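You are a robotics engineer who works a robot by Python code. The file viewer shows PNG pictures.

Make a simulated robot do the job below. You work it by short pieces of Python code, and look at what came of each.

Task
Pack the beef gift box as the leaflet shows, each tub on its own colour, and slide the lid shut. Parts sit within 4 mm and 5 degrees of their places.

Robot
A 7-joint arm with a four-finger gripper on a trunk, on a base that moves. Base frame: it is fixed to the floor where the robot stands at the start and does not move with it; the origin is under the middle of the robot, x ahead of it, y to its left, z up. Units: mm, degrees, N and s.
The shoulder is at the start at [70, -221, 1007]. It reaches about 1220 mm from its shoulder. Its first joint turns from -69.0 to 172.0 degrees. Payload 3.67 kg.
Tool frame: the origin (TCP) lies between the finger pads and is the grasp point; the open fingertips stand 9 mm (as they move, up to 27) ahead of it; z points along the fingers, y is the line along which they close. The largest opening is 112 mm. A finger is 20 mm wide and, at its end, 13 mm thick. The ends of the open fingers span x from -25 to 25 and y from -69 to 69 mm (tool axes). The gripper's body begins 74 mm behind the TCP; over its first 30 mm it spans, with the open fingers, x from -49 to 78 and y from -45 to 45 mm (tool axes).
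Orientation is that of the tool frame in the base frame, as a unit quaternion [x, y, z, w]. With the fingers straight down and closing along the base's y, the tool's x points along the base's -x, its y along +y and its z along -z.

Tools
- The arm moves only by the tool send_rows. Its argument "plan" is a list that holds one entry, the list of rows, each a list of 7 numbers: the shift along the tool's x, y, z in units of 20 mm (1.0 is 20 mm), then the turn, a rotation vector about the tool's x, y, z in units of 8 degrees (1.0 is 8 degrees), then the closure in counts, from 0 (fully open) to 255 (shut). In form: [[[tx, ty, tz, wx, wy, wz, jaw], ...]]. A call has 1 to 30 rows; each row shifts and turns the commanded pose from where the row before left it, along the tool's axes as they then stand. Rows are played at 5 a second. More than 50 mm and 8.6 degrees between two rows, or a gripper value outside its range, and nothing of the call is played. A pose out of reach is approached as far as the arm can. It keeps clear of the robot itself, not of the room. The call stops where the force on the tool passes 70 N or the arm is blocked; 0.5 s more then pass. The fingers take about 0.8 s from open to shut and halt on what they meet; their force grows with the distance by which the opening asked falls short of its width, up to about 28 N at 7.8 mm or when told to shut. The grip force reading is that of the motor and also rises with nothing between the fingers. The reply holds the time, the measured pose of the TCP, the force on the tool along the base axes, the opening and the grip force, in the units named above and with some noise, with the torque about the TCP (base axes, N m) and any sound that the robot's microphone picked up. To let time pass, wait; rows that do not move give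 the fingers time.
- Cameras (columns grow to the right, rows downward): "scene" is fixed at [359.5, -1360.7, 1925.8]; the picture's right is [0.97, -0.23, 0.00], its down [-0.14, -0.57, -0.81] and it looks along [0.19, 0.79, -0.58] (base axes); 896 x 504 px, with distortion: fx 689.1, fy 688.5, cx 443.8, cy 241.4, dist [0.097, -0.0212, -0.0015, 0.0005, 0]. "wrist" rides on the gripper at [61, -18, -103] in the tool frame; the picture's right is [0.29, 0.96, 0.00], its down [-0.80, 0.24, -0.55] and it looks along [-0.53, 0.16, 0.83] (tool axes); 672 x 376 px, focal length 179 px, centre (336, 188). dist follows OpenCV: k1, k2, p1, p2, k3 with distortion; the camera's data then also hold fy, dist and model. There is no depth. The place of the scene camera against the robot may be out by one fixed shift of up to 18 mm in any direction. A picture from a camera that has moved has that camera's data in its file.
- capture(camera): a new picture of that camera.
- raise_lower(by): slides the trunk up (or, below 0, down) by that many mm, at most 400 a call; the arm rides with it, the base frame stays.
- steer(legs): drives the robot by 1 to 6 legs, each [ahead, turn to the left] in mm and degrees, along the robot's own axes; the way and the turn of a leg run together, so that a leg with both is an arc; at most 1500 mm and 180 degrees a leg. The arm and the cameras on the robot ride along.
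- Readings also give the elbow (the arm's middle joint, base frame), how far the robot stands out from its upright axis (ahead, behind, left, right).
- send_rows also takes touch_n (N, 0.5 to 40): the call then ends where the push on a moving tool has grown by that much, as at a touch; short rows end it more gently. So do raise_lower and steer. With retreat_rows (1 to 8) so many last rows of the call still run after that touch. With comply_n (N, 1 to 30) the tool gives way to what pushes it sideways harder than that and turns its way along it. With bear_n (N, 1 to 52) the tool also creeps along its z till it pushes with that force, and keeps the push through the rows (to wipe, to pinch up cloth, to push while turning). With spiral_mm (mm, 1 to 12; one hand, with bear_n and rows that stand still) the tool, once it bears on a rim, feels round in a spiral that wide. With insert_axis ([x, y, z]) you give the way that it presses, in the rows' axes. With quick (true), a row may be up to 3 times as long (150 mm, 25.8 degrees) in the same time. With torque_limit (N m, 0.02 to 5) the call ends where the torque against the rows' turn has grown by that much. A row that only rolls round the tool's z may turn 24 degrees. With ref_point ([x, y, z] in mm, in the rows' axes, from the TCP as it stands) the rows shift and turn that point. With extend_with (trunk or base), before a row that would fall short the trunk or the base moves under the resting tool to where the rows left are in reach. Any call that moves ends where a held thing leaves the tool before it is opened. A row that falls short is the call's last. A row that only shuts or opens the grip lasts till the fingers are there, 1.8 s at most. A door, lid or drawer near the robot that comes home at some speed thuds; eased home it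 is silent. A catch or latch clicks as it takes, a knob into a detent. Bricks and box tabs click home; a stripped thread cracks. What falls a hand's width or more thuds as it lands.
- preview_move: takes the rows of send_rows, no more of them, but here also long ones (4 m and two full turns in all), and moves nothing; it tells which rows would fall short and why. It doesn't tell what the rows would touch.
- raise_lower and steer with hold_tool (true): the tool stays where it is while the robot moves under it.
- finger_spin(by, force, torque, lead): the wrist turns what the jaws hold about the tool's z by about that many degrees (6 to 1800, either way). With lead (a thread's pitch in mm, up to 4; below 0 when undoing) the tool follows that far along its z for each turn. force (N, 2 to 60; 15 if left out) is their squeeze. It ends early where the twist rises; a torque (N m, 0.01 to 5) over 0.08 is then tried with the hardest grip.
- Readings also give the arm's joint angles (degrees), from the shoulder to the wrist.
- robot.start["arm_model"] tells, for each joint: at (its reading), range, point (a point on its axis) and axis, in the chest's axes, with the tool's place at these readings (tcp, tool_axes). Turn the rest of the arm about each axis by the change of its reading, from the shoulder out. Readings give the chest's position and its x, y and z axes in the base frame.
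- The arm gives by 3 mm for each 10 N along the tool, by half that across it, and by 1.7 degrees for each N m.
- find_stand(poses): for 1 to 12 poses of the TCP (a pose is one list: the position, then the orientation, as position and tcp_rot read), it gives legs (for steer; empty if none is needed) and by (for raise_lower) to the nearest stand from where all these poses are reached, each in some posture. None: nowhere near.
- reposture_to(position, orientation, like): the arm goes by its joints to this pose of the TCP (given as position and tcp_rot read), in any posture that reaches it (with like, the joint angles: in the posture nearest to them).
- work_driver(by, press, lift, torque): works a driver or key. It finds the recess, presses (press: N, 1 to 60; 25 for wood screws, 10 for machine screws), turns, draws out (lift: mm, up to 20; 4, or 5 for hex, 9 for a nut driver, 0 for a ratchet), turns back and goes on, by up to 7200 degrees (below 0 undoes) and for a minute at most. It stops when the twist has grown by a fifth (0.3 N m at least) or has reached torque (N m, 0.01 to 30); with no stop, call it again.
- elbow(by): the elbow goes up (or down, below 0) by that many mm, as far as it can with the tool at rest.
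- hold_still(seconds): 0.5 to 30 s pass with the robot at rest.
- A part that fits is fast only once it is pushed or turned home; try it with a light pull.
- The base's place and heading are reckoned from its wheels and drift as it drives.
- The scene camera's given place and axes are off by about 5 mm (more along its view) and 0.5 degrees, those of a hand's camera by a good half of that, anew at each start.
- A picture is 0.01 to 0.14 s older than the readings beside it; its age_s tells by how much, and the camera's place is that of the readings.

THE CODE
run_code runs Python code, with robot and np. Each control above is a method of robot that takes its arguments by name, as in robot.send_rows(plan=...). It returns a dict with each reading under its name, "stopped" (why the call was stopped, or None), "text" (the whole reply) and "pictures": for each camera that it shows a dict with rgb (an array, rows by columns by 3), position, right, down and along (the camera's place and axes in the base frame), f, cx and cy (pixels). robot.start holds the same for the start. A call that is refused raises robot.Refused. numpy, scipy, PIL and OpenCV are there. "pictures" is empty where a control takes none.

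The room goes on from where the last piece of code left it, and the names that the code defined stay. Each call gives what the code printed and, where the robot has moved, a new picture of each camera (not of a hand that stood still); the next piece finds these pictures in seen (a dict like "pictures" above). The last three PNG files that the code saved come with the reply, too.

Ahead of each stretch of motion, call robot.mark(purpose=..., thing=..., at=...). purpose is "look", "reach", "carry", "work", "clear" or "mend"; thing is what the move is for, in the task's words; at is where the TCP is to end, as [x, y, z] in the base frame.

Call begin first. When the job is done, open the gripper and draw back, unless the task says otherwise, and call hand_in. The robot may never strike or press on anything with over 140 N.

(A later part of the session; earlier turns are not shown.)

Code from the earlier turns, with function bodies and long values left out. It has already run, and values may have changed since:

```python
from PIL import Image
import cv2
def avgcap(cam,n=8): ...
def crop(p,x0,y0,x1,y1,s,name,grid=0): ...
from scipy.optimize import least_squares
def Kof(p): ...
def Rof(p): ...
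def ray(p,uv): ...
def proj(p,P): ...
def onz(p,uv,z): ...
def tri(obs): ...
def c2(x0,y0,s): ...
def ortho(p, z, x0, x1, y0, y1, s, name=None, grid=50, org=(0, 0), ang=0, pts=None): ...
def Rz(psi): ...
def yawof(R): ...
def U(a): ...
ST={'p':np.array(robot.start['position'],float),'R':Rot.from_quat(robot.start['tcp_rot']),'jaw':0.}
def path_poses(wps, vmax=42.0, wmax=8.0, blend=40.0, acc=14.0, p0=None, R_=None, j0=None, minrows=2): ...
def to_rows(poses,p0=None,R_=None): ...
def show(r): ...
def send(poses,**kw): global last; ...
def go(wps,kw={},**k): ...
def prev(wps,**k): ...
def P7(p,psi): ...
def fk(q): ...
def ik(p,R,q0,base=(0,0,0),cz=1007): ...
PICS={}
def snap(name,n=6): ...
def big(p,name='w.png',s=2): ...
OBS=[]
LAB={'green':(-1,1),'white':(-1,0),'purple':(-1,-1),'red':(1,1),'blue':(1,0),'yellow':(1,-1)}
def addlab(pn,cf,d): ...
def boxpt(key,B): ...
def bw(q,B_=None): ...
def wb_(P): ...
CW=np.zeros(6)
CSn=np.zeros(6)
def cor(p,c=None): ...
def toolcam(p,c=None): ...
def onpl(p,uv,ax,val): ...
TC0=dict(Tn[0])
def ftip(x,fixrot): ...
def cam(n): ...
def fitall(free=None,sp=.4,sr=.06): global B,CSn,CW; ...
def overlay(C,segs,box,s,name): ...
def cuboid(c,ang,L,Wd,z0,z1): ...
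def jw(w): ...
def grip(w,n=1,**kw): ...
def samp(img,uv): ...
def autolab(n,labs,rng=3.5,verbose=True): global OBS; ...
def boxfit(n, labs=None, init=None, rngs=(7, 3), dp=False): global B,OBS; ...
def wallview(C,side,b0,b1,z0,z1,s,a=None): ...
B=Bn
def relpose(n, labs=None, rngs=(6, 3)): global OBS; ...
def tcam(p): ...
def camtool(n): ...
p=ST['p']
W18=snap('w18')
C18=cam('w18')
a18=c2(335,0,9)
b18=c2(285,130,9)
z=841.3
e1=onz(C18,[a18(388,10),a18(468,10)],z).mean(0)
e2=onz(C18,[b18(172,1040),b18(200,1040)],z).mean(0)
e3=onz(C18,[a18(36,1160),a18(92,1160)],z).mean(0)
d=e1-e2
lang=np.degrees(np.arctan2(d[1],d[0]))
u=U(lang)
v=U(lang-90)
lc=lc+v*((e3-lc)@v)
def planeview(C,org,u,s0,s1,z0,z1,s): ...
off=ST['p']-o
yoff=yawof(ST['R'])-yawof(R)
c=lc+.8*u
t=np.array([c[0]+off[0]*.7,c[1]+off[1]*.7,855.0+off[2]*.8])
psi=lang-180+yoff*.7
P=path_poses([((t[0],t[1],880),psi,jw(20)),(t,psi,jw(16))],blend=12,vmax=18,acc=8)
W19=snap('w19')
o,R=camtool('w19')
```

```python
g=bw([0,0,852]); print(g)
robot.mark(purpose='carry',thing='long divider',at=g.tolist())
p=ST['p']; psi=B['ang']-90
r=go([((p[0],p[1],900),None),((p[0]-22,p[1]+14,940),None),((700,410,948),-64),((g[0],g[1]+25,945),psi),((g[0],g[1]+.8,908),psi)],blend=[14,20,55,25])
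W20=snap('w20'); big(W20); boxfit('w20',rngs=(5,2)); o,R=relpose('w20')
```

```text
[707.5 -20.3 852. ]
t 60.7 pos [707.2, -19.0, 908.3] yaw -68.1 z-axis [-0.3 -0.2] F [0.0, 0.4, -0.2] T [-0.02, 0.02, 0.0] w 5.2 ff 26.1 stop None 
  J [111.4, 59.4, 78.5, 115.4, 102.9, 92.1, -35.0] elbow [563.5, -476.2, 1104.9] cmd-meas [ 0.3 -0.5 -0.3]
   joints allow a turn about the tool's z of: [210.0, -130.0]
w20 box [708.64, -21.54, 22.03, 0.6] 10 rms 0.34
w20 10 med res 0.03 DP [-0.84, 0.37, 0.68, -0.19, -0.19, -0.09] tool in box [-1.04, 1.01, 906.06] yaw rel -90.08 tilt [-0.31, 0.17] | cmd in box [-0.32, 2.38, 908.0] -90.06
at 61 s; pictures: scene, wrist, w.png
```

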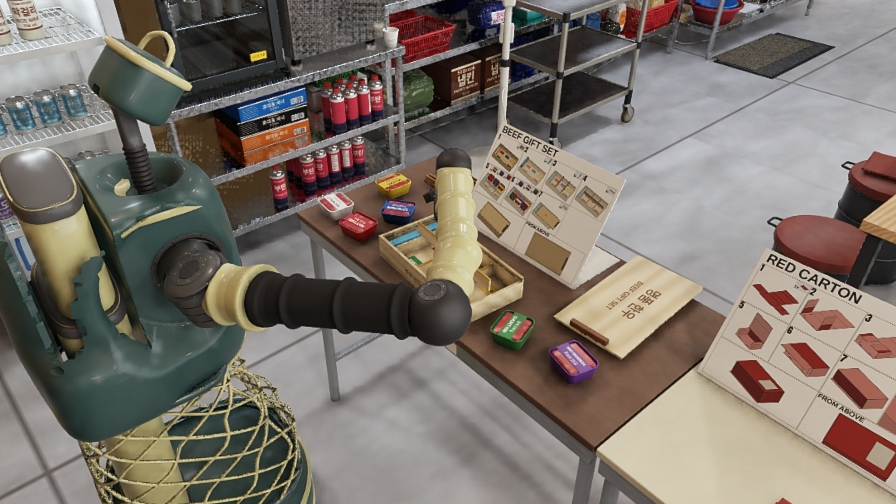

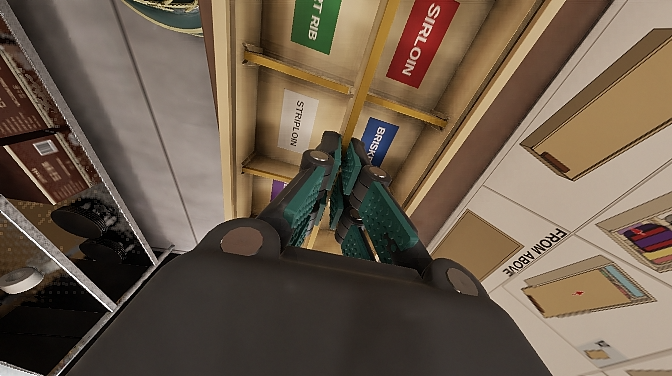

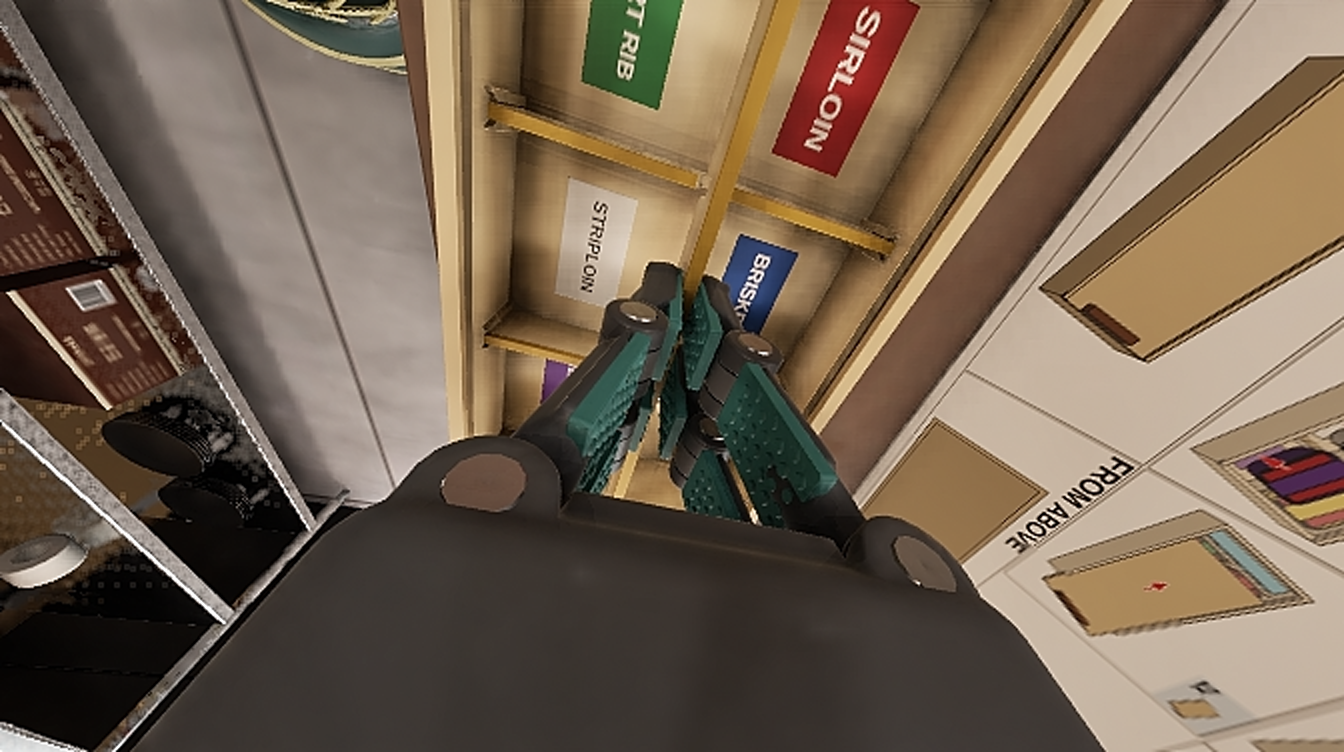

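```python
T=tcam(W20); T2=dict(T)
# west face of the held divider in the tool frame (y=-2.5): x along, z down
def toolface(p,y,x0,x1,z0,z1,s):
    T=tcam(p); xs=np.arange(x0,x1,1/s); zs=np.arange(z0,z1,1/s); Z,X=np.meshgrid(zs,xs,indexing='ij')
    uv=proj(T,np.stack([X,np.full_like(X,y),Z],-1).reshape(-1,3)).reshape(*Z.shape,2).astype(np.float32)
    im=cv2.remap(p['rgb'],uv[...,0],uv[...,1],cv2.INTER_CUBIC)
    for b in np.arange(np.ceil(x0/5)*5,x1,5): X=int((b-x0)*s); cv2.line(im,(X,0),(X,8),(255,255,0),1); cv2.putText(im,'%d'%b,(X-10,20),0,.33,(255,255,0),1)
    for z in np.arange(np.ceil(z0/5)*5,z1,5): Y=int((z-z0)*s); cv2.line(im,(0,Y),(8,Y),(255,255,0),1); cv2.putText(im,'%d'%z,(10,Y+4),0,.33,(255,255,0),1)
    return im
Image.fromarray(np.hstack([toolface(W19,-2.5,25,80,5,60,9),toolface(W20,-2.5,25,80,5,60,9)])).save('a.png')
ortho(cam('w20'),839.5,-100,100,-70,70,6,'b.png',grid=10,org=(B['x'],B['y']),ang=B['ang']);
crop(W20,330,70,385,120,16,'c.png',10);
```

```text
at 61 s; pictures: a.png, b.png, c.png
```

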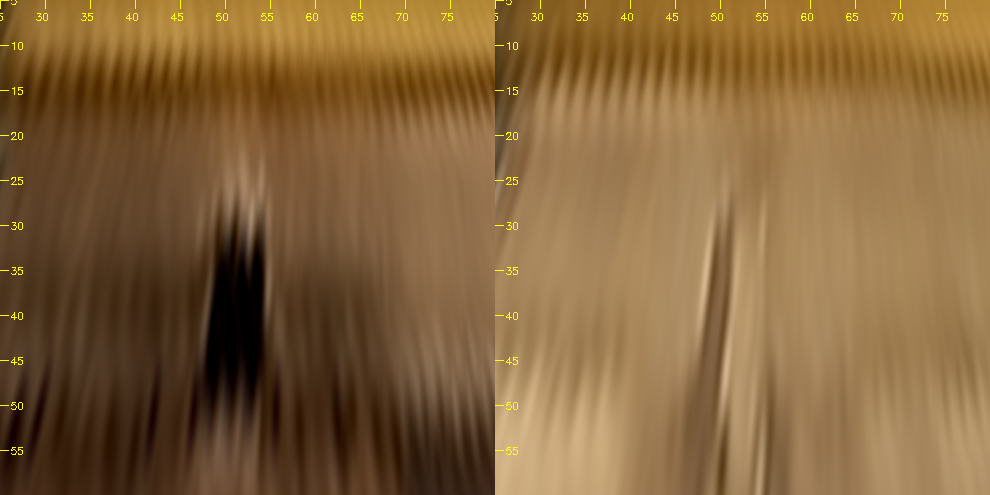

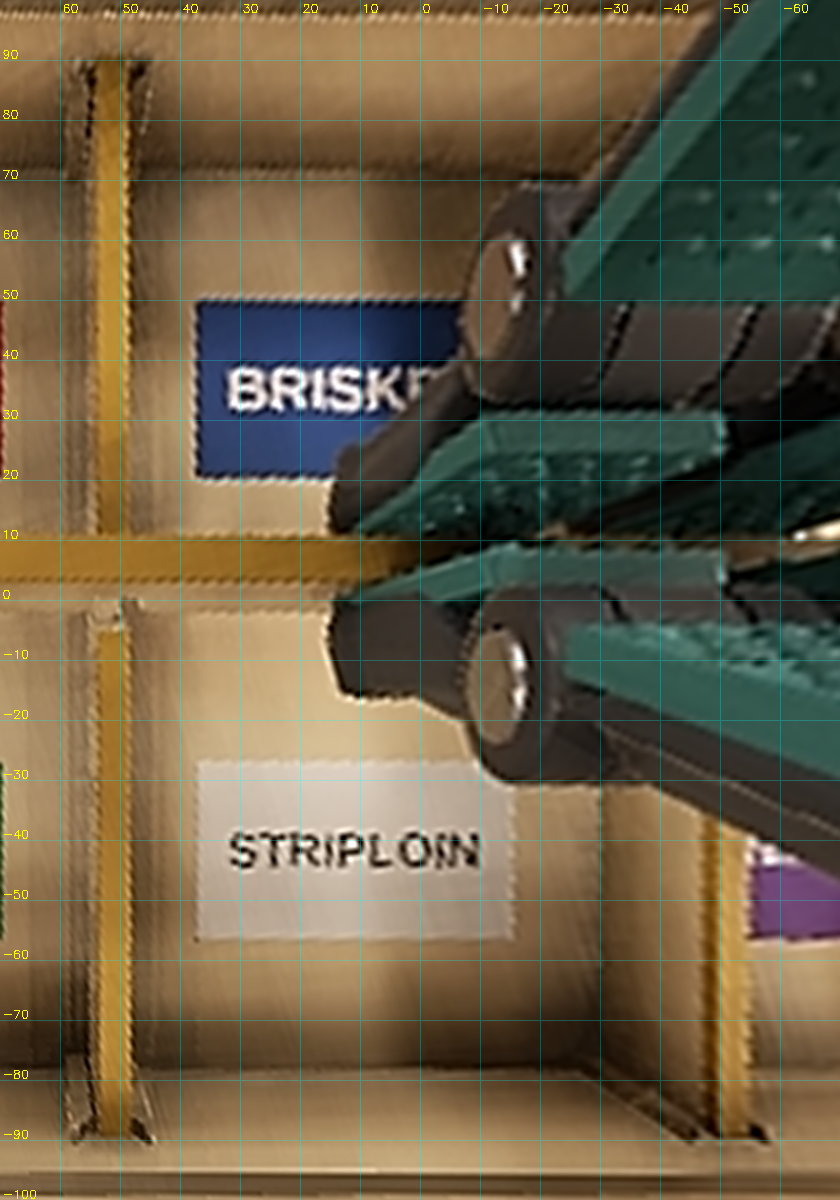

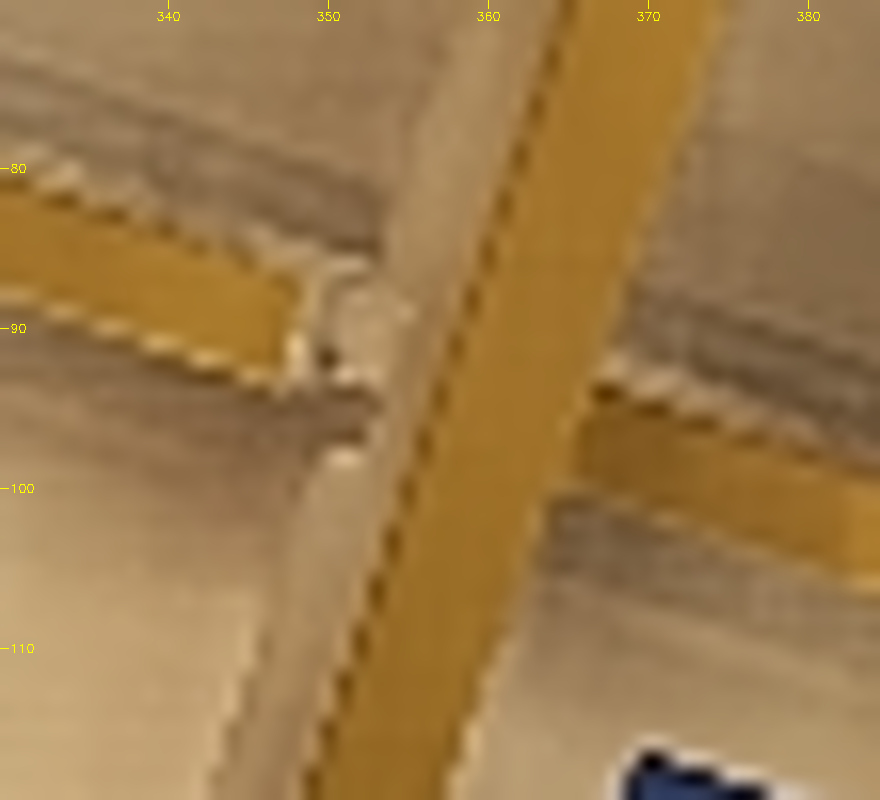

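```python
psi=B['ang']-90
r=go([(bw([0.8,1.3,902]),psi),(bw([0.8,1.3,851]),psi)],blend=3,vmax=5,acc=5,kw=dict(touch_n=6))
W21=snap('w21'); big(W21); boxfit('w21',rngs=(4,2)); o,R=relpose('w21')
```

```text
t 63.7 pos [707.7, -19.4, 852.7] yaw -68.1 z-axis [-0.1 -0.1] F [1.4, 0.1, 4.4] T [0.11, -0.01, -0.01] w 5.2 ff 26.5 stop None 
  J [107.1, 60.1, 77.2, 116.6, 98.6, 88.2, -34.6] elbow [567.0, -479.6, 1084.4] cmd-meas [ 1.2 -0.6 -1.7]
   joints allow a turn about the tool's z of: [210.0, -130.0]
w21 box [709.38, -19.76, 22.07, 1.61] 6 rms 0.15
w21 6 med res 0.03 DP [-0.33, -0.93, 1.41, 0.0, -0.1, -0.04] tool in box [-0.23, 0.38, 851.32] yaw rel -90.09 tilt [-0.11, 0.04] | cmd in box [-0.55, -0.07, 851.0] -90.05
at 64 s; pictures: scene, wrist, w.png
```

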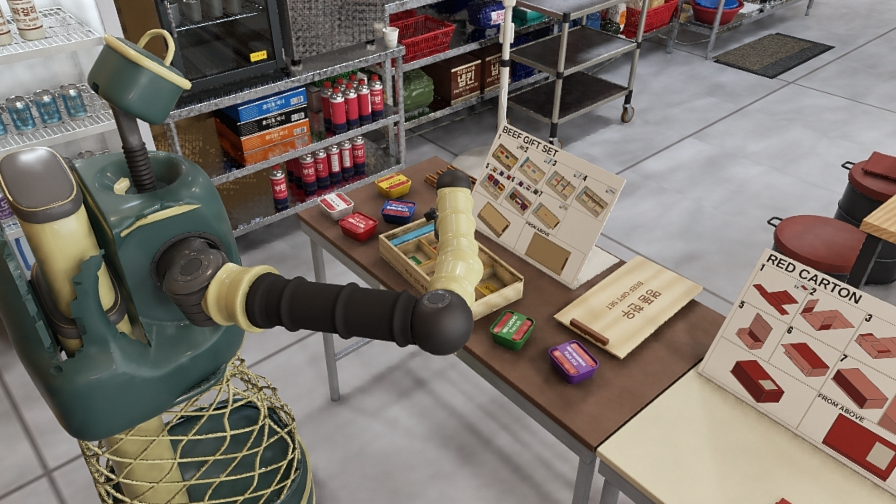

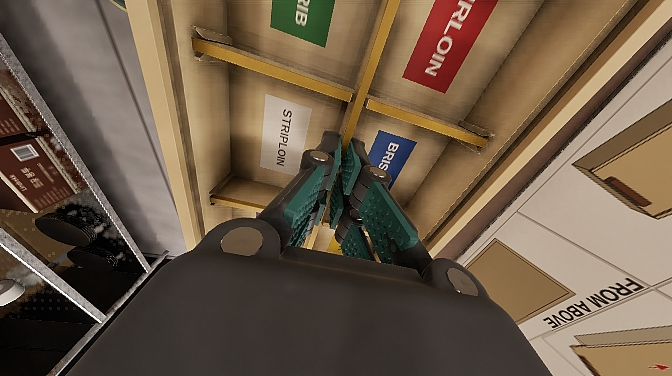

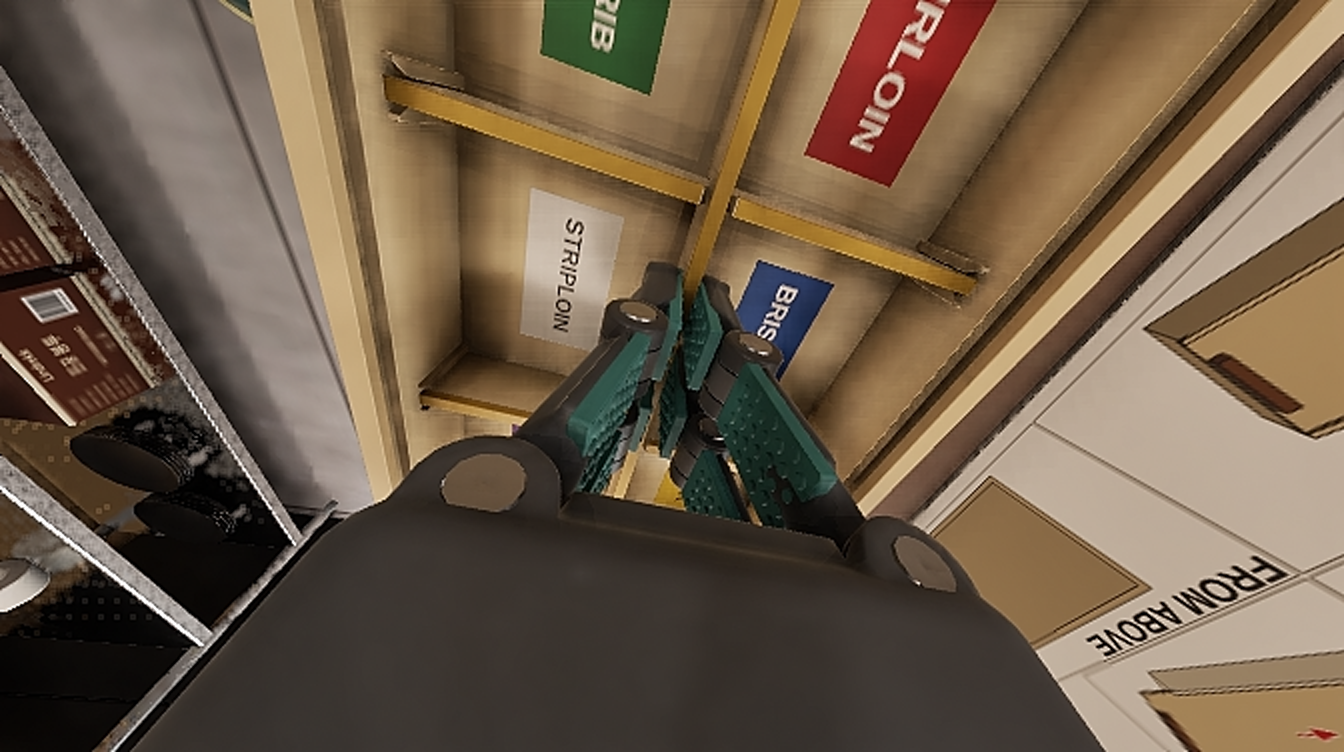

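```python
def orth2(ns,z,c,h,s,name,ang=0,tub=None):
    ims=[]
    for n in ns:
        im=ortho(cam(n),z,-h,h,-h,h,s,None,grid=20,org=c,ang=ang); cv2.putText(im,n,(5,im.shape[0]-8),0,.6,(255,255,255),2)
        if tub is not None:
            q=(tub-np.r_[c[:2],0]); X=q@U(ang);Y=q@U(ang+90); cv2.polylines(im,[np.round(np.c_[(h-Y)*s,(h-X)*s]*16).astype(np.int32)],True,(255,0,255),1,cv2.LINE_AA,4)
        ims.append(im)
    im=np.hstack(ims)
    if name: Image.fromarray(im).save(name)
    return im
Image.fromarray(np.vstack([orth2(['w5','w6','w1','s0'],840,(505,235),65,2.8,None),orth2(['w8','w15','w2','s0'],840,(630,285),65,2.8,None),orth2(['w8','w1','w15','s0'],840,(635,430),65,2.8,None)])).save('a.png')
Image.fromarray(np.vstack([orth2(['w5','w6','w1','s0'],840,(452,358),65,2.8,None),orth2(['w10','w11','w15','s0'],840,(790,-258),65,2.8,None),orth2(['w10','w11','w15','s0'],840,(882,-385),65,2.8,None)])).save('b.png')
```

```text
at 64 s; pictures: a.png, b.png
```

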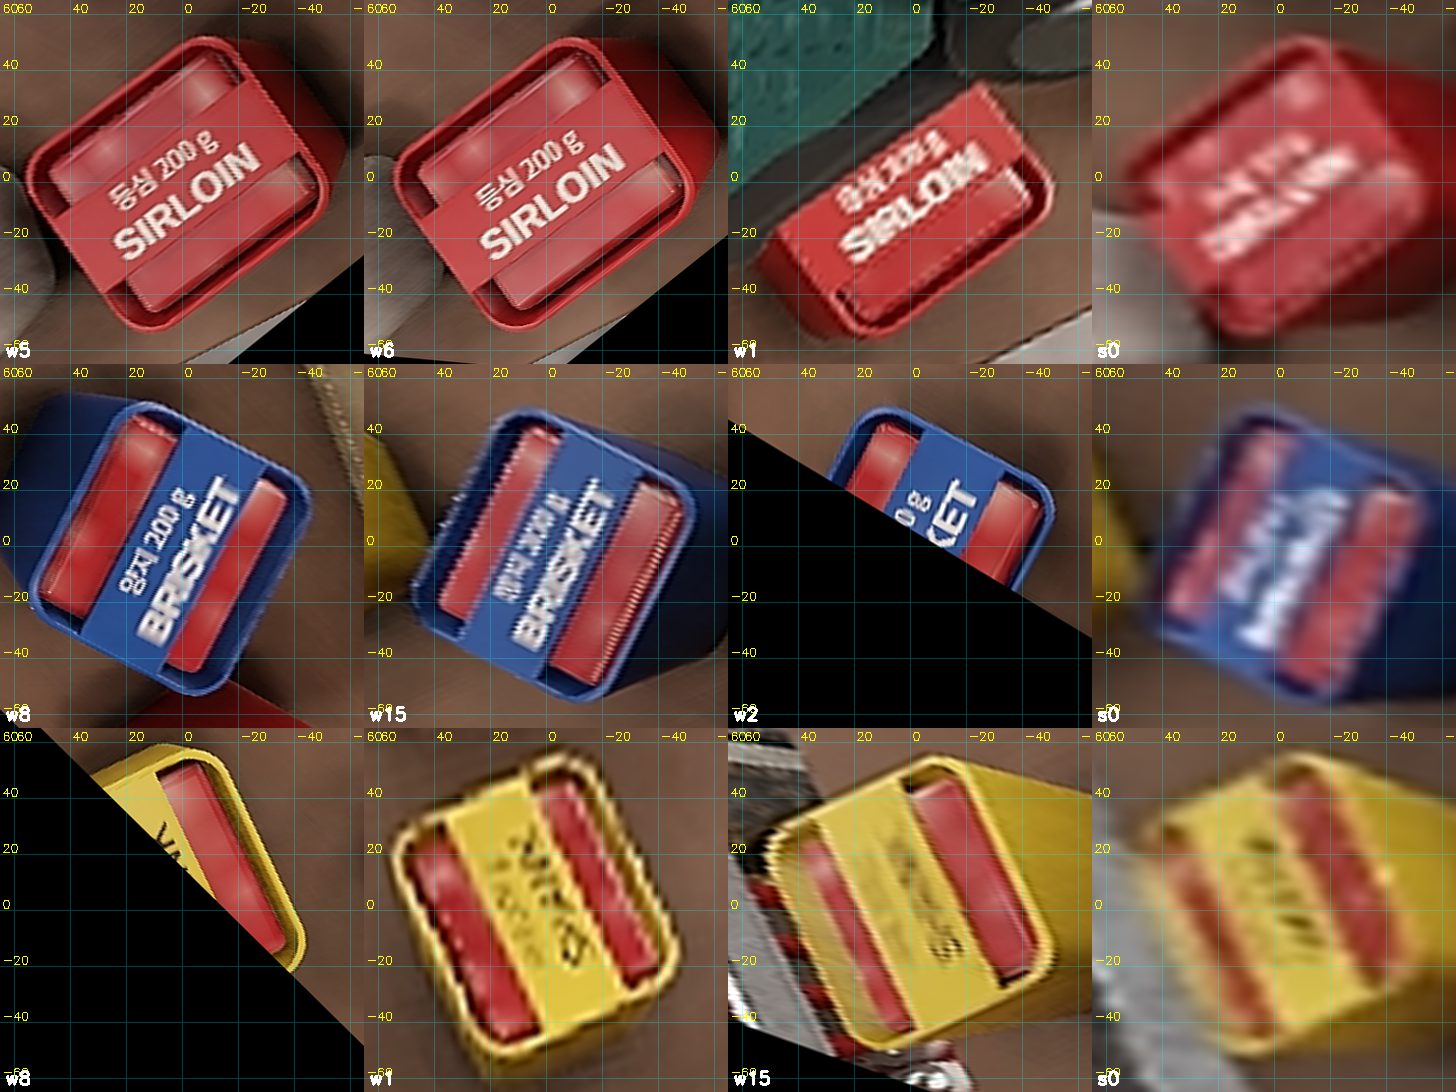

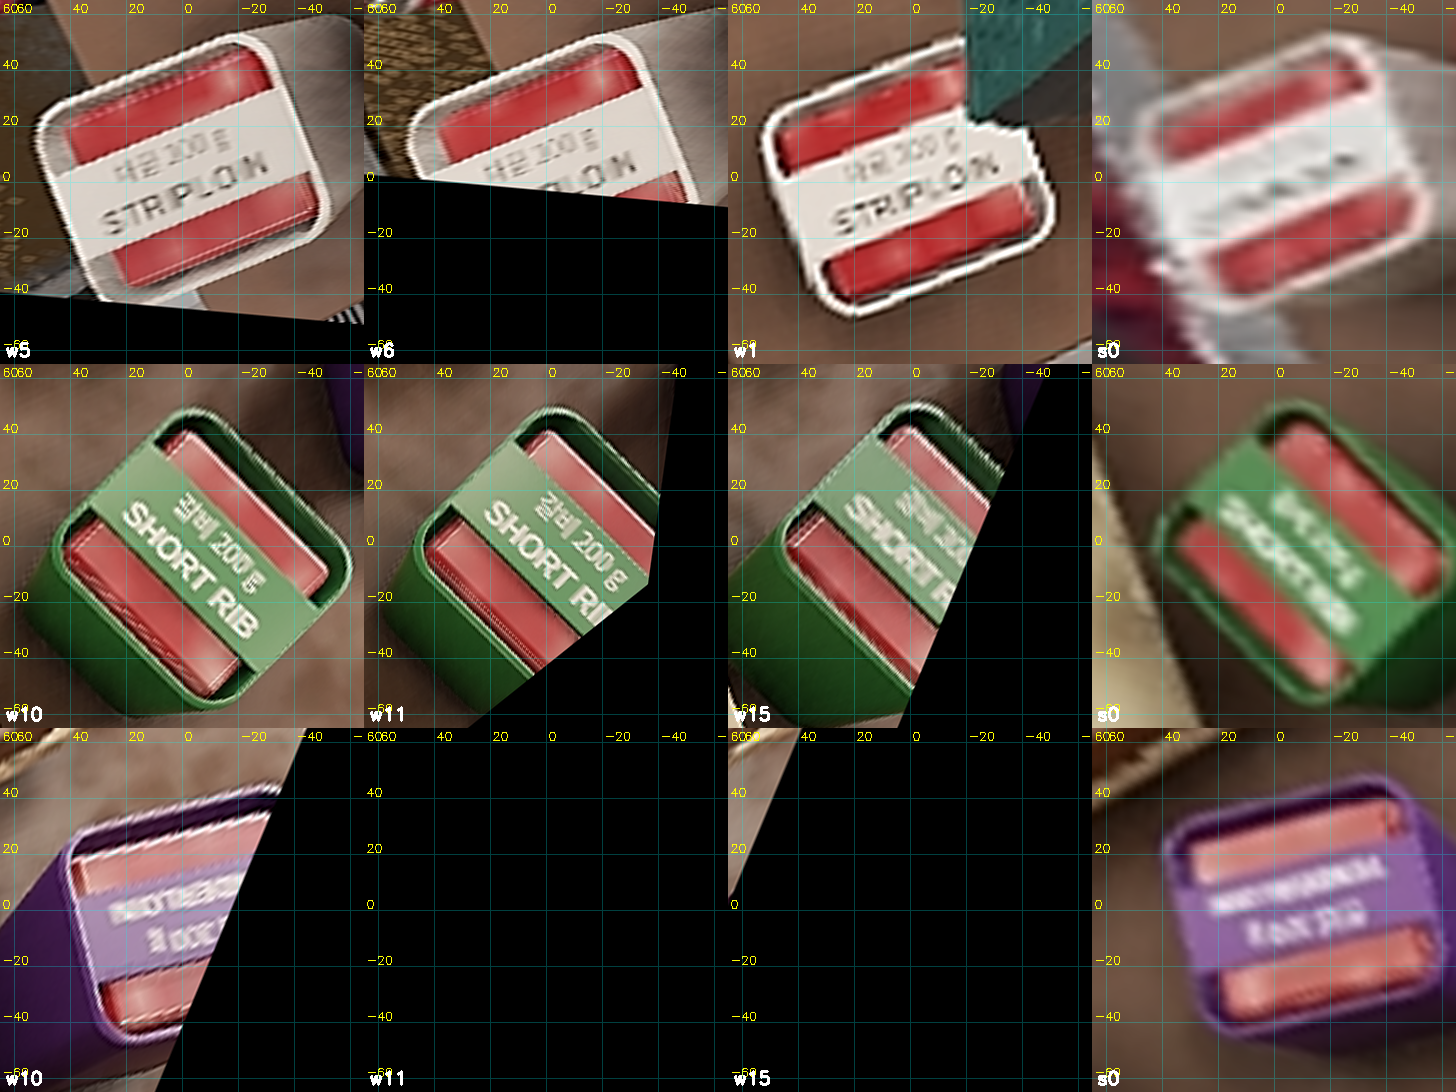

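```python
Bnow=dict(B); OB1=[]
keep=OBS
for n in('w7','w10','w11','w12','w15','w16','w17','w20','w21'):
    relpose(n); OBS=[]; autolab(n,list(LAB),rng=2,verbose=False); C=cam(n)
    OB1+=[o for o in OBS if np.abs(proj(C,boxpt(o[1],B))-o[2]).max()<.6]; OBS=keep
OB0=[o for o in OBS if o[0]!='w7']
Tn=[toolcam(p,np.zeros(6)) for n,p in PICS.items() if 'tcp' in p]
print(np.mean([t['position'] for t in Tn],0),np.std([t['position'] for t in Tn],0),TC0['position'])
for k in('position','right','down','along'): TC0[k]=np.mean([t[k] for t in Tn],0)
def gfit(usef):
    ks=[k for k in B if k not in('x','y','ang')]; allo=OB0+OB1
    ns=sorted(set(o[0] for o in allo)); nw=[n for n in ns if n!='s0']; e1=set(o[0] for o in OB1)
    grp={n:[o for o in allo if o[0]==n] for n in ns}
    def un(x):
        b=dict(B); b.update(zip(ks,x[:len(ks)])); y=x[len(ks):]; return b,y[:3],y[3:6],y[6:12],y[12:18],y[18:22],y[22],y[23:].reshape(-1,6)
    def f(x):
        b,p0,p1,cw,cs,ft,df,dp=un(x); e=[]
        for n in ns:
            b['x'],b['y'],b['ang']=p1 if n in e1 else p0
            C=cor(PICS[n],cs) if n=='s0' else cor(cor(PICS[n],cw),dp[nw.index(n)])
            if n!='s0': C['f']=C['f']+df
            sig=np.array([.15 if (k[0] in LAB and n not in('w1','s0')) else .4 for _,k,uv in grp[n]])[:,None]
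            e.append(np.ravel((proj(C,[boxpt(k,b) for _,k,uv in grp[n]])-np.array([uv for _,k,uv in grp[n]]))/sig))
        TC0['f']=178.6+df; ft_=ftip(np.r_[cw,ft],False); TC0['f']=178.6
        return np.r_[np.concatenate(e),ft_,cw[:3]/3,cs[:3]/12,cs[3:]/.5,np.ravel(dp[:,:3])/.6,np.ravel(dp[:,3:])/.08,df/(2 if usef else .001)]
    s=least_squares(f,np.r_[[B[k] for k in ks],709.8,-27.1,21.7,708,-20.3,21.9,CW,CSn,9,26,0,0,0,np.zeros(6*len(nw))],loss='soft_l1',max_nfev=25)
    b,p0,p1,cw,cs,ft,df,dp=un(s.x)
    print('cost',s.cost,{k:round(float(b[k]),1) for k in ks},p0,p1,'CW',np.round(cw,2).tolist(),'ft',ft,'df',df,'dp std',np.round(dp.std(0),2).tolist())
    return b,p0,p1,cw,cs,dict(zip(nw,dp))
import time; t0=time.time(); G=gfit(False); print(time.time()-t0); G2=gfit(True)
```

```text
w7 12 med res 0.10 DP [-1.03, 0.1, 1.03, 0.12, -0.1, 0.3] tool in box [-1.91, 167.18, 890.55] yaw rel -0.01 tilt [0.08, 0.18] | cmd in box [-1.92, 166.56, 889.5] -0.37
w10 16 med res 0.05 DP [-0.16, 1.35, 2.45, 0.19, -0.13, 0.35] tool in box [-0.57, -52.28, 922.49] yaw rel -14.90 tilt [0.07, -0.14] | cmd in box [-2.4, -50.95, 922.0] -15.07
w11 15 med res 0.06 DP [-1.39, 2.19, 1.69, 0.07, -0.01, 0.21] tool in box [-1.23, -51.36, 894.45] yaw rel -0.33 tilt [0.07, -0.12] | cmd in box [-2.64, -50.77, 894.5] -0.37
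w12 15 med res 0.05 DP [0.52, 0.21, 2.2, 0.11, -0.03, 0.14] tool in box [-0.27, -51.84, 853.09] yaw rel 0.09 tilt [0.01, -0.03] | cmd in box [-1.69, -51.58, 853.4] -0.06
w15 15 med res 0.13 DP [0.31, -0.41, 1.46, 0.01, 0.0, 0.2] tool in box [-1.49, 51.88, 920.78] yaw rel -14.84 tilt [0.21, -0.31] | cmd in box [-1.25, 50.62, 921.0] -15.07
w16 12 med res 0.12 DP [0.18, -0.09, 1.16, -0.1, 0.01, 0.14] tool in box [-0.62, 50.83, 893.32] yaw rel 0.18 tilt [0.28, -0.19] | cmd in box [-0.45, 50.87, 894.5] -0.09
w17 10 med res 0.07 DP [-1.45, 0.2, 2.36, 0.07, -0.19, -0.03] tool in box [-0.0, 51.37, 852.39] yaw rel 0.11 tilt [0.23, 0.0] | cmd in box [-0.83, 51.12, 854.6] -0.06
w20 10 med res 0.03 DP [0.78, -0.46, 0.12, -0.16, -0.22, -0.05] tool in box [-1.06, 1.05, 906.07] yaw rel -90.09 tilt [-0.3, 0.15] | cmd in box [-1.67, 1.01, 908.0] -90.11
w21 6 med res 0.03 DP [-0.33, -0.93, 1.41, 0.0, -0.1, -0.04] tool in box [-0.23, 0.38, 851.32] yaw rel -90.09 tilt [-0.11, 0.04] | cmd in box [-0.55, -0.07, 851.0] -90.05
[  60.5  -19.6 -104.3] [1.1 1.  0.8] [  60.5  -19.5 -104.7]
cost 155.75017842788475 {'zf': 805.1, 'pa': 93.2, 'pb': 103.3, 'la': 18.0, 'lb': 32.1, 'A': 98.7, 'N': 197.3, 'S': -160.4, 'zt': 863.4, 'z0': 799.2, 'At': 90.2, 'Nt': 189.3, 'Ai': 90.2, 'Si': -153.0, 'zs': 850.7, 'pw': 157.2, 'zp': 840.8} [709.8 -26.9  21.6] [708.1 -20.4  21.9] CW [2.22, -1.08, 0.02, 0.18, -0.16, 0.26] ft [ 9.  26.2  0.1  0.7] df 7.932059122209969e-06 dp std [0.65, 0.7, 0.66, 0.04, 0.04, 0.08]
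21.951584339141846
cost 153.33506218831087 {'zf': 805.1, 'pa': 93.1, 'pb': 103.2, 'la': 18.0, 'lb': 32.0, 'A': 98.8, 'N': 197.2, 'S': -160.3, 'zt': 863.4, 'z0': 799.0, 'At': 90.3, 'Nt': 189.3, 'Ai': 90.1, 'Si': -152.9, 'zs': 850.8, 'pw': 157.1, 'zp': 840.9} [709.9 -26.8  21.6] [708.2 -20.4  21.8] CW [2.3, -1.23, -0.43, 0.25, -0.13, 0.24] ft [ 9.  26.2  0.1  0.7] df 0.604986036900587 dp std [0.65, 0.69, 0.66, 0.04, 0.03, 0.08]
at 64 s; pictures: none, as the robot has not moved
```

```python
b,p0,p1,cw,cs,dps=G
B=dict(b); B['x'],B['y'],B['ang']=p1; CW=cw; CSn=cs; DP=dict(dps); CS0=cam('s0')
robot.mark(purpose='clear',thing='long divider',at=(ST['p']+[0,0,60]).tolist())
p=ST['p']+[0,0,1]
r=send([(p,ST['R'],jw(22))])
robot.mark(purpose='reach',thing='yellow tub',at=[636,432,850])
r=go([((p[0],p[1],935),None,jw(26)),((640,410,925),-66,jw(106)),((636,432,892),-66,jw(106))],blend=[30,35])
W22=snap('w22'); big(W22)
def rrect(c,th,L,Wd,r,z=0):
    pts=[]
    for k,(i,j) in enumerate(((1,1),(-1,1),(-1,-1),(1,-1))):
        for a in np.linspace(0,90,8)+90*k: pts.append((i*(Wd/2-r)+r*np.cos(np.radians(a)),j*(L/2-r)+r*np.sin(np.radians(a))))
    pts=np.array(pts); return np.array([c[0],c[1],z])+pts[:,:1]*U(th)+pts[:,1:]*U(th+90)
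orth2(['w22','w1'],839.2,(636,432),60,6,'a.png',ang=114,tub=rrect((636,432),114,92,80,14));
```

```text
t 64.3 pos [708.3, -19.4, 851.3] yaw -68.1 z-axis [-0.2 -0.1] F [0.3, 0.0, -0.1] T [-0.01, 0.03, 0.02] w 21.9 ff 0.0 stop None 
  J [107.0, 60.1, 77.1, 116.6, 98.5, 88.1, -34.7] elbow [568.4, -479.8, 1081.4] cmd-meas [ 0.6 -0.6  0.7]
   joints allow a turn about the tool's z of: [210.0, -130.0]
t 68.0 pos [636.2, 433.1, 890.7] yaw -66.3 z-axis [-0.3  0. ] F [-0.6, -0.1, -0.3] T [-0.01, 0.0, 0.01] w 105.8 ff 0.0 stop None 
  J [105.6, 10.3, 80.9, 84.2, 106.1, 85.6, -19.9] elbow [633.2, -49.3, 1140.6] cmd-meas [-0.2 -1.1  1.3]
   joints allow a turn about the tool's z of: [220.0, -150.0]
at 68 s; pictures: scene, wrist, w.png, a.png
```

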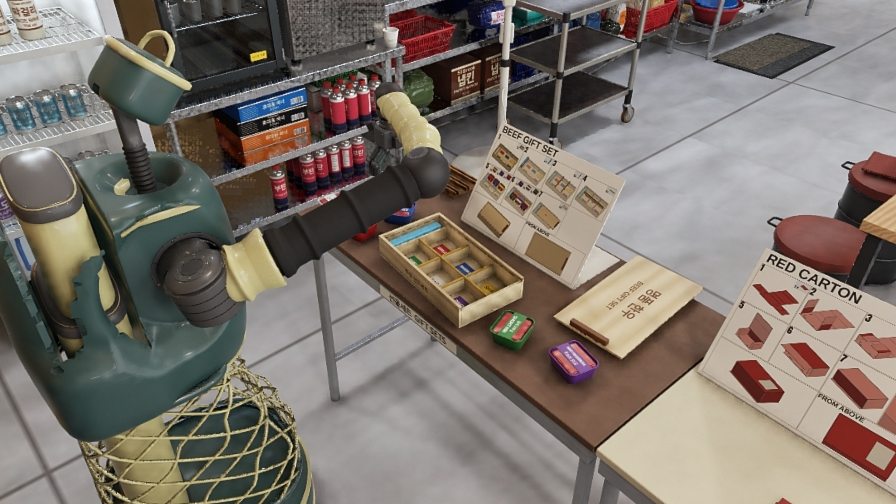

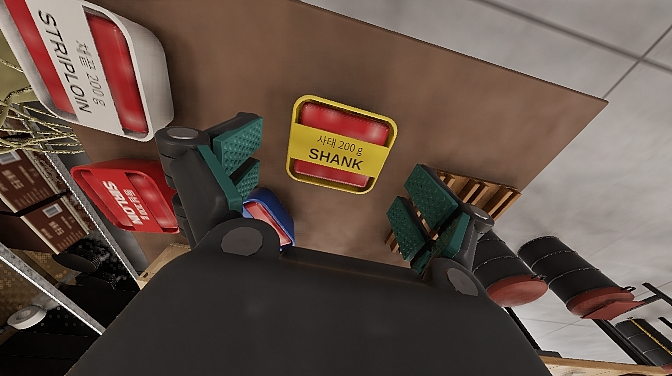

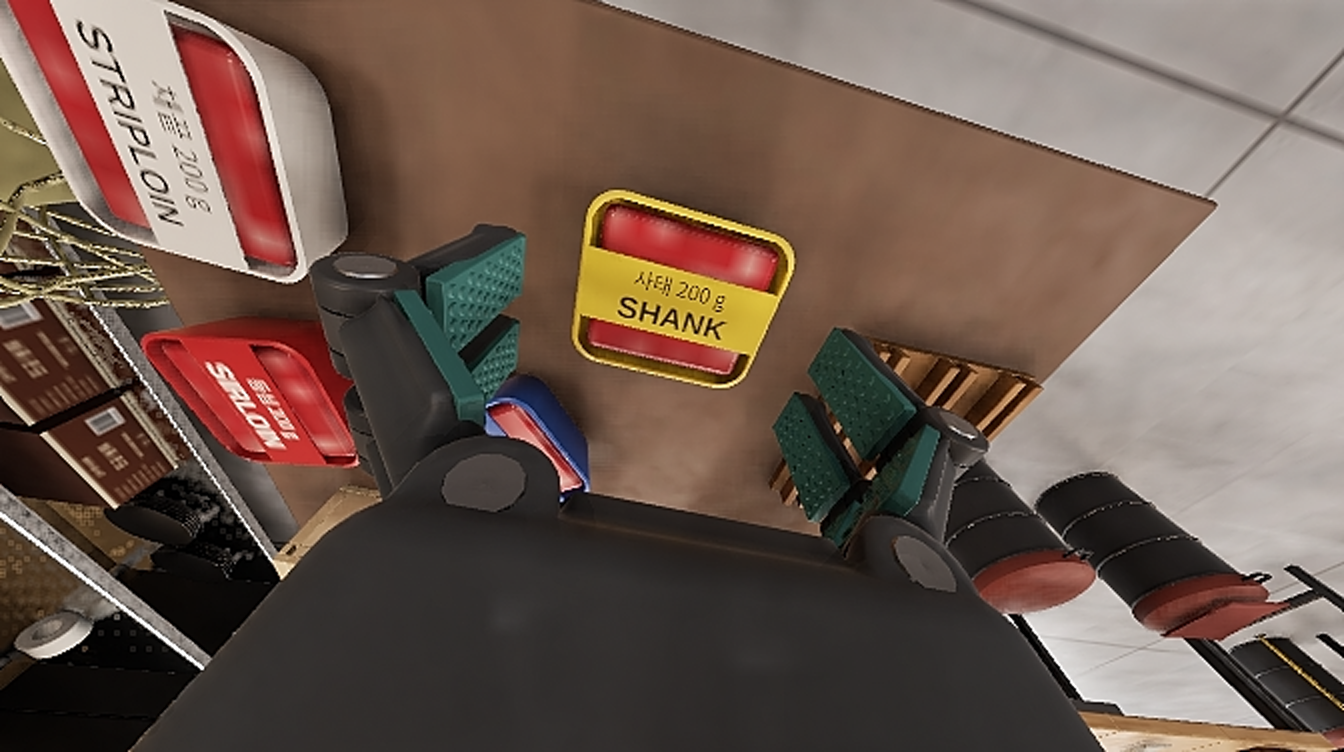

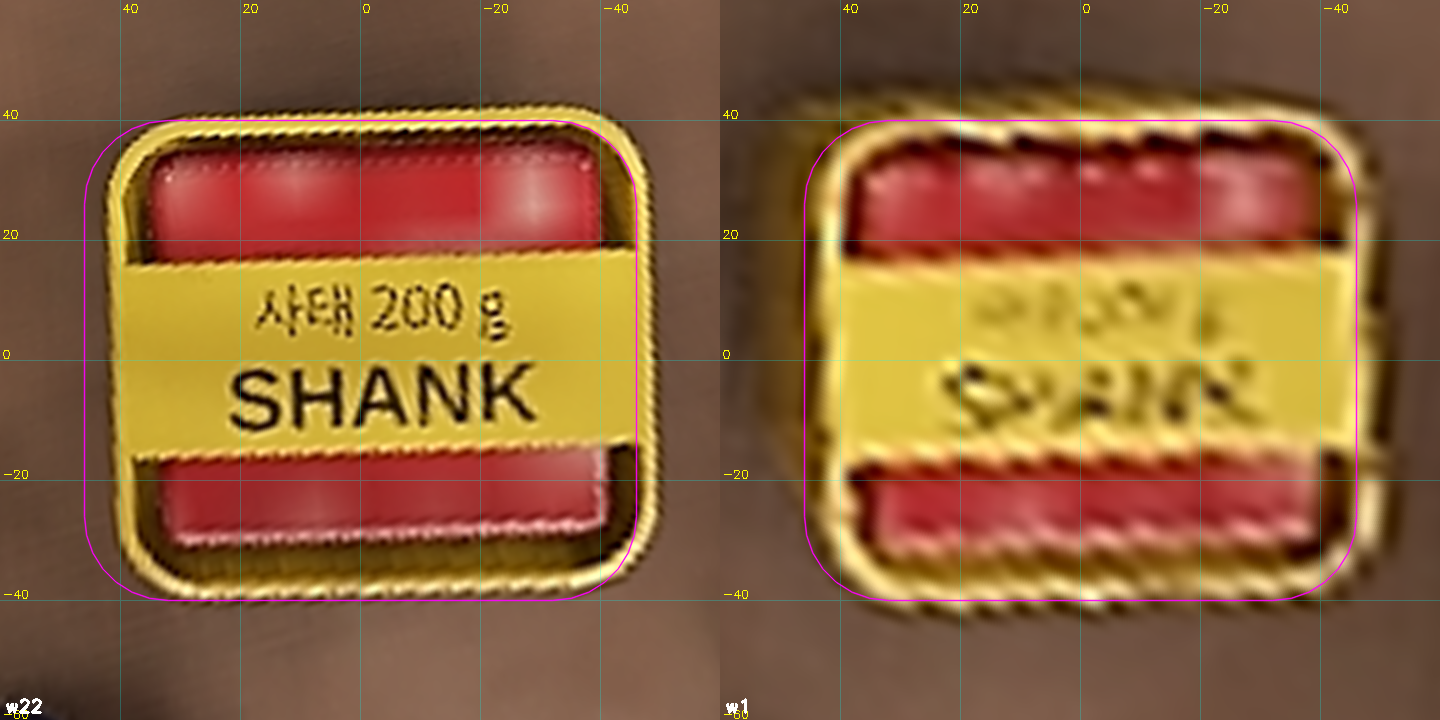

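```python
from scipy.optimize import minimize
from scipy.ndimage import gaussian_filter
TL,TW,TR,TZ=90.4,80.4,15,839.2
def tubfit(C,c,th,z=TZ,fitz=False,name='a.png',flip=1):
    img=cv2.GaussianBlur(C['rgb'].astype(np.float32),(0,0),.6)
    P=[];N=[]
    for t in np.linspace(-28,28,20):
        for s in(1,-1): P+=[(s*TW/2,t),(s*16.2,t*1.2)]; N+=[(s,0),(s,0)]
    for t in np.linspace(-24,24,24):
        for s in(1,-1): P.append((t,s*TL/2)); N.append((0,s))
    for k,(i,j) in enumerate(((1,1),(-1,1),(-1,-1),(1,-1))):
        for a in np.linspace(10,80,8)+90*k: n=np.array([np.cos(np.radians(a)),np.sin(np.radians(a))]); P.append(np.array([i*(TW/2-TR),j*(TL/2-TR)])+TR*n); N.append(n)
    P=np.array(P,float);N=np.array(N,float)
    def W_(q,x): return np.array([x[0],x[1],x[3] if fitz else z])+q[:,:1]*U(x[2])+q[:,1:]*U(x[2]+90)
    def cost(x,d=.8):
        a=samp(img,proj(C,W_(P+N*d,x))); b=samp(img,proj(C,W_(P-N*d,x)))
        return -np.sqrt(np.linalg.norm(a-b,axis=1)+5).mean()
    best=min(((cost(x,1.2),tuple(x)) for x in [np.array([c[0]+i,c[1]+j,th+k,z]) for i in np.arange(-6,6.1,1.5) for j in np.arange(-6,6.1,1.5) for k in(-3,-1.5,0,1.5,3)]))
    x0=np.array(best[1]); s=minimize(cost,x0,method='Nelder-Mead',options=dict(initial_simplex=np.vstack([x0,x0+np.eye(4)*.8]),xatol=.02,fatol=1e-4)); x=s.x
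    if not fitz: x[3]=z
    h=55;sc=5; im=ortho(C,x[3],-h,h,-h,h,sc,None,grid=0,org=x[:2],ang=x[2]); q=rrect((0,0),0,TL,TW,TR)
    cv2.polylines(im,[np.round(np.c_[(h-q[:,1])*sc,(h-q[:,0])*sc]*16).astype(np.int32)],True,(255,0,255),1,cv2.LINE_AA,4)
    if name: Image.fromarray(im[::-1] if flip<0 else im).save(name)
    print('tub',np.round(x,2).tolist()); return x
def picktub(n,x,zt=850.):
    o,R=camtool(n); o=(o+PICS[n]['tcp'])/2; off=ST['p']-o; yoff=yawof(ST['R'])-yawof(R)
    oc,_=camtool(n); rel=np.r_[x[:2],0]-np.r_[oc[:2],0]
    psi0=PSI[0]; dpsi=(x[2]-yawof(R)+90)%180-90
    t=np.r_[ST['p'][:2]+rel[:2],zt+off[2]*.7]; psi=psi0+dpsi; PSI[0]=psi
    print('rel',rel,'dpsi %.1f'%dpsi,'off',off,'target',t)
    P=path_poses([((t[0],t[1],872),psi,jw(105)),(t,psi,jw(102))],blend=10,vmax=18,acc=8)
    return send(P+[(t,Rz(psi),jw(80))])
x=tubfit(cam('w22'),(639,434),115.5)
PSI=[-66.]
r=picktub('w22',x)
W23=snap('w23'); big(W23)
```

```text
tub [638.93, 434.52, 115.7, 839.2]
rel [1.7 2.3 0. ] dpsi 2.0 off [-0.7 -0.7  1.5] target [637.7 434.3 851.1]
t 69.7 pos [639.5, 434.5, 849.8] yaw -64.2 z-axis [-0.2 -0.1] F [0.6, -0.9, 1.2] T [-0.01, 0.11, -0.01] w 89.4 ff 25.8 stop None 
  J [103.4, 10.0, 79.4, 84.2, 104.3, 83.4, -22.0] elbow [635.0, -43.8, 1119.0] cmd-meas [-1.8 -0.2  1.3]
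   joints allow a turn about the tool's z of: [220.0, -150.0]
at 70 s; pictures: scene, wrist, a.png, w.png
```

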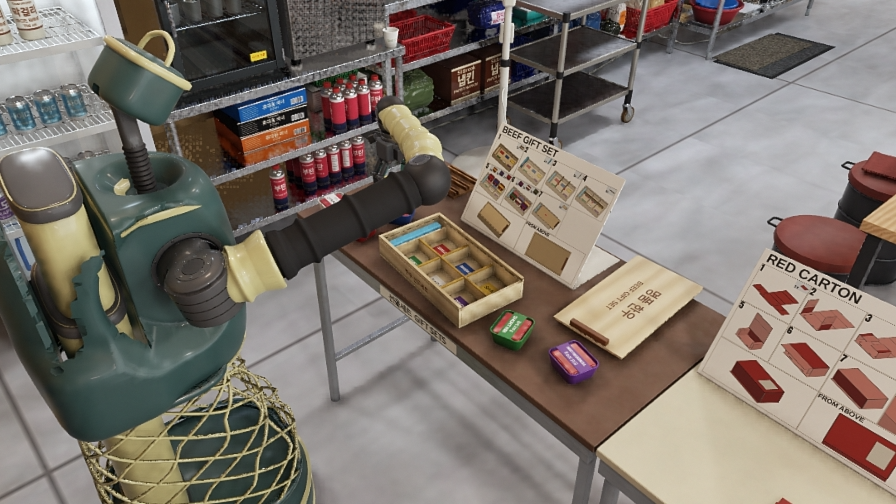

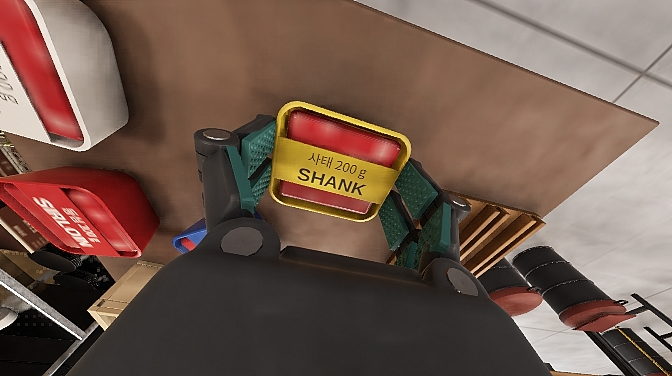

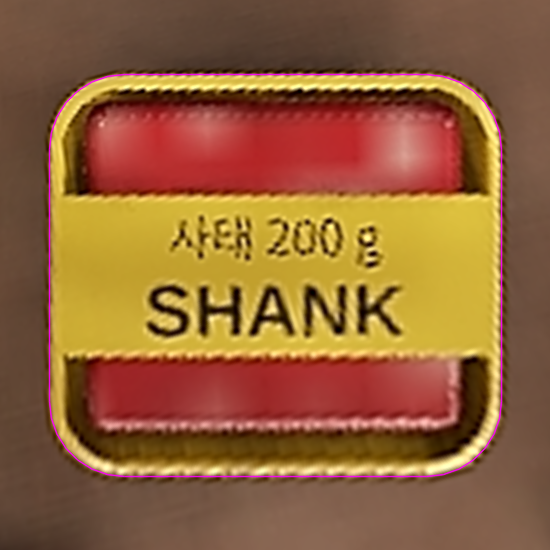

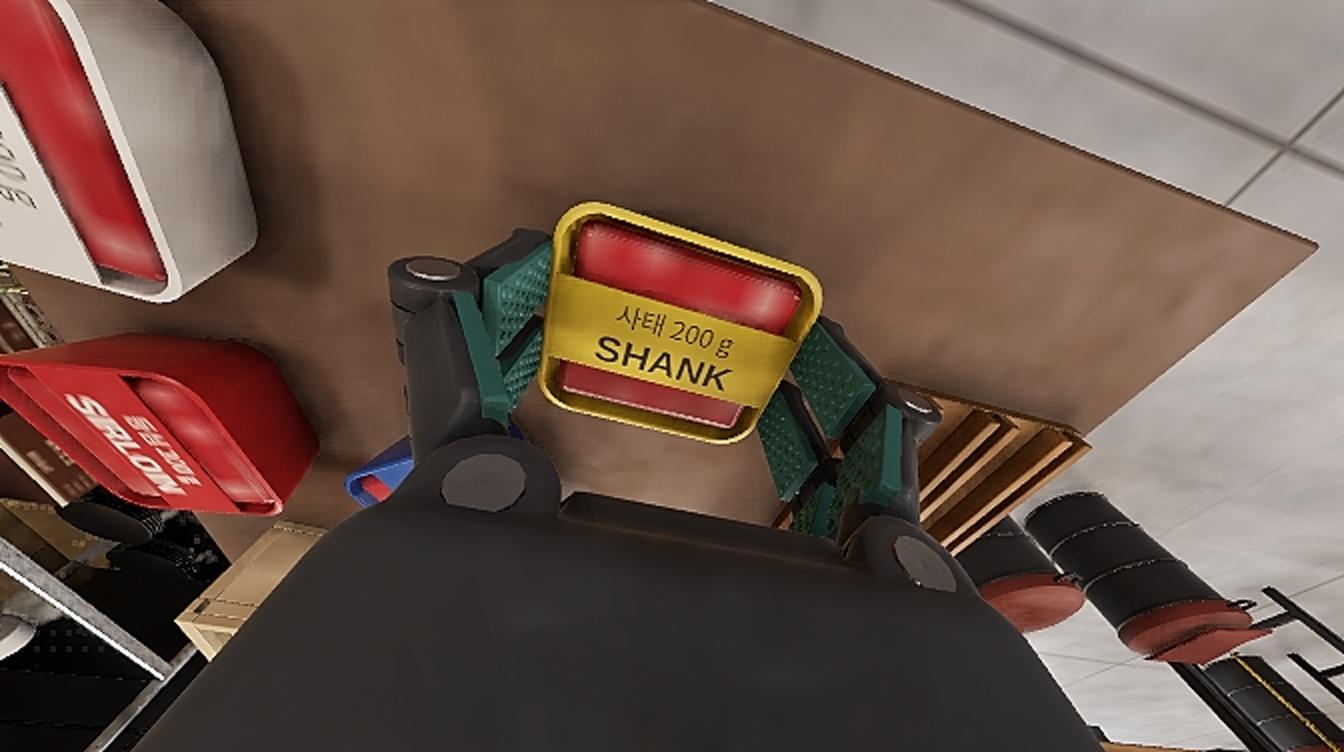

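```python
def cell(k): i,j=LAB[k]; return np.array([i*46.4,j*103.0,0.])
def inhand(p,name='b.png'):
    return tubfit(tcam(p),(0,0),0,z=10.8,fitz=True,name=name,flip=-1)
def carrytub(k,psi,zh=918,via=None):
    g=bw(cell(k)); robot.mark(purpose='carry',thing=k+' tub',at=[g[0],g[1],867.])
    p=ST['p']; psi0=PSI[0]; d=g[:2]-p[:2]; e=d/np.linalg.norm(d)
    w=[((p[0],p[1],935),psi0)]
    if via is not None: w+=via
    w+=[((*(g[:2]-e*12),945),psi-np.sign(psi-psi0)*1.0),((g[0],g[1],zh),psi)]
    r=go(w,blend=[35]+[60]*(len(w)-3)+[25]); PSI[0]=psi; return r
h=inhand(W23)
r=carrytub('yellow',B['ang']-180)
W24=snap('w24'); big(W24); h=inhand(W24); o,R=relpose('w24')
```

```text
tub [0.65, 0.17, 0.15, 10.46]
t 74.5 pos [787.7, -96.4, 918.5] yaw -158.0 z-axis [-0.2 -0.3] F [-0.3, 0.2, -2.7] T [-0.01, 0.0, -0.01] w 89.4 ff 25.2 stop None 
  J [118.8, 62.8, 68.7, 106.1, 103.6, 91.3, 40.7] elbow [535.9, -502.8, 1121.4] cmd-meas [ 1.8 -2.3 -0.5]
   joints allow a turn about the tool's z of: [130.0, -210.0]
tub [0.99, -0.0, -0.02, 10.2]
w24 11 med res 0.16 DP [-1.65, 1.29, -0.58, -0.04, -0.05, -0.07] tool in box [44.63, -102.48, 917.91] yaw rel -179.90 tilt [-0.33, -0.17] | cmd in box [46.4, -103.0, 918.0] -180.00
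at 75 s; pictures: scene, wrist, w.png, b.png
```

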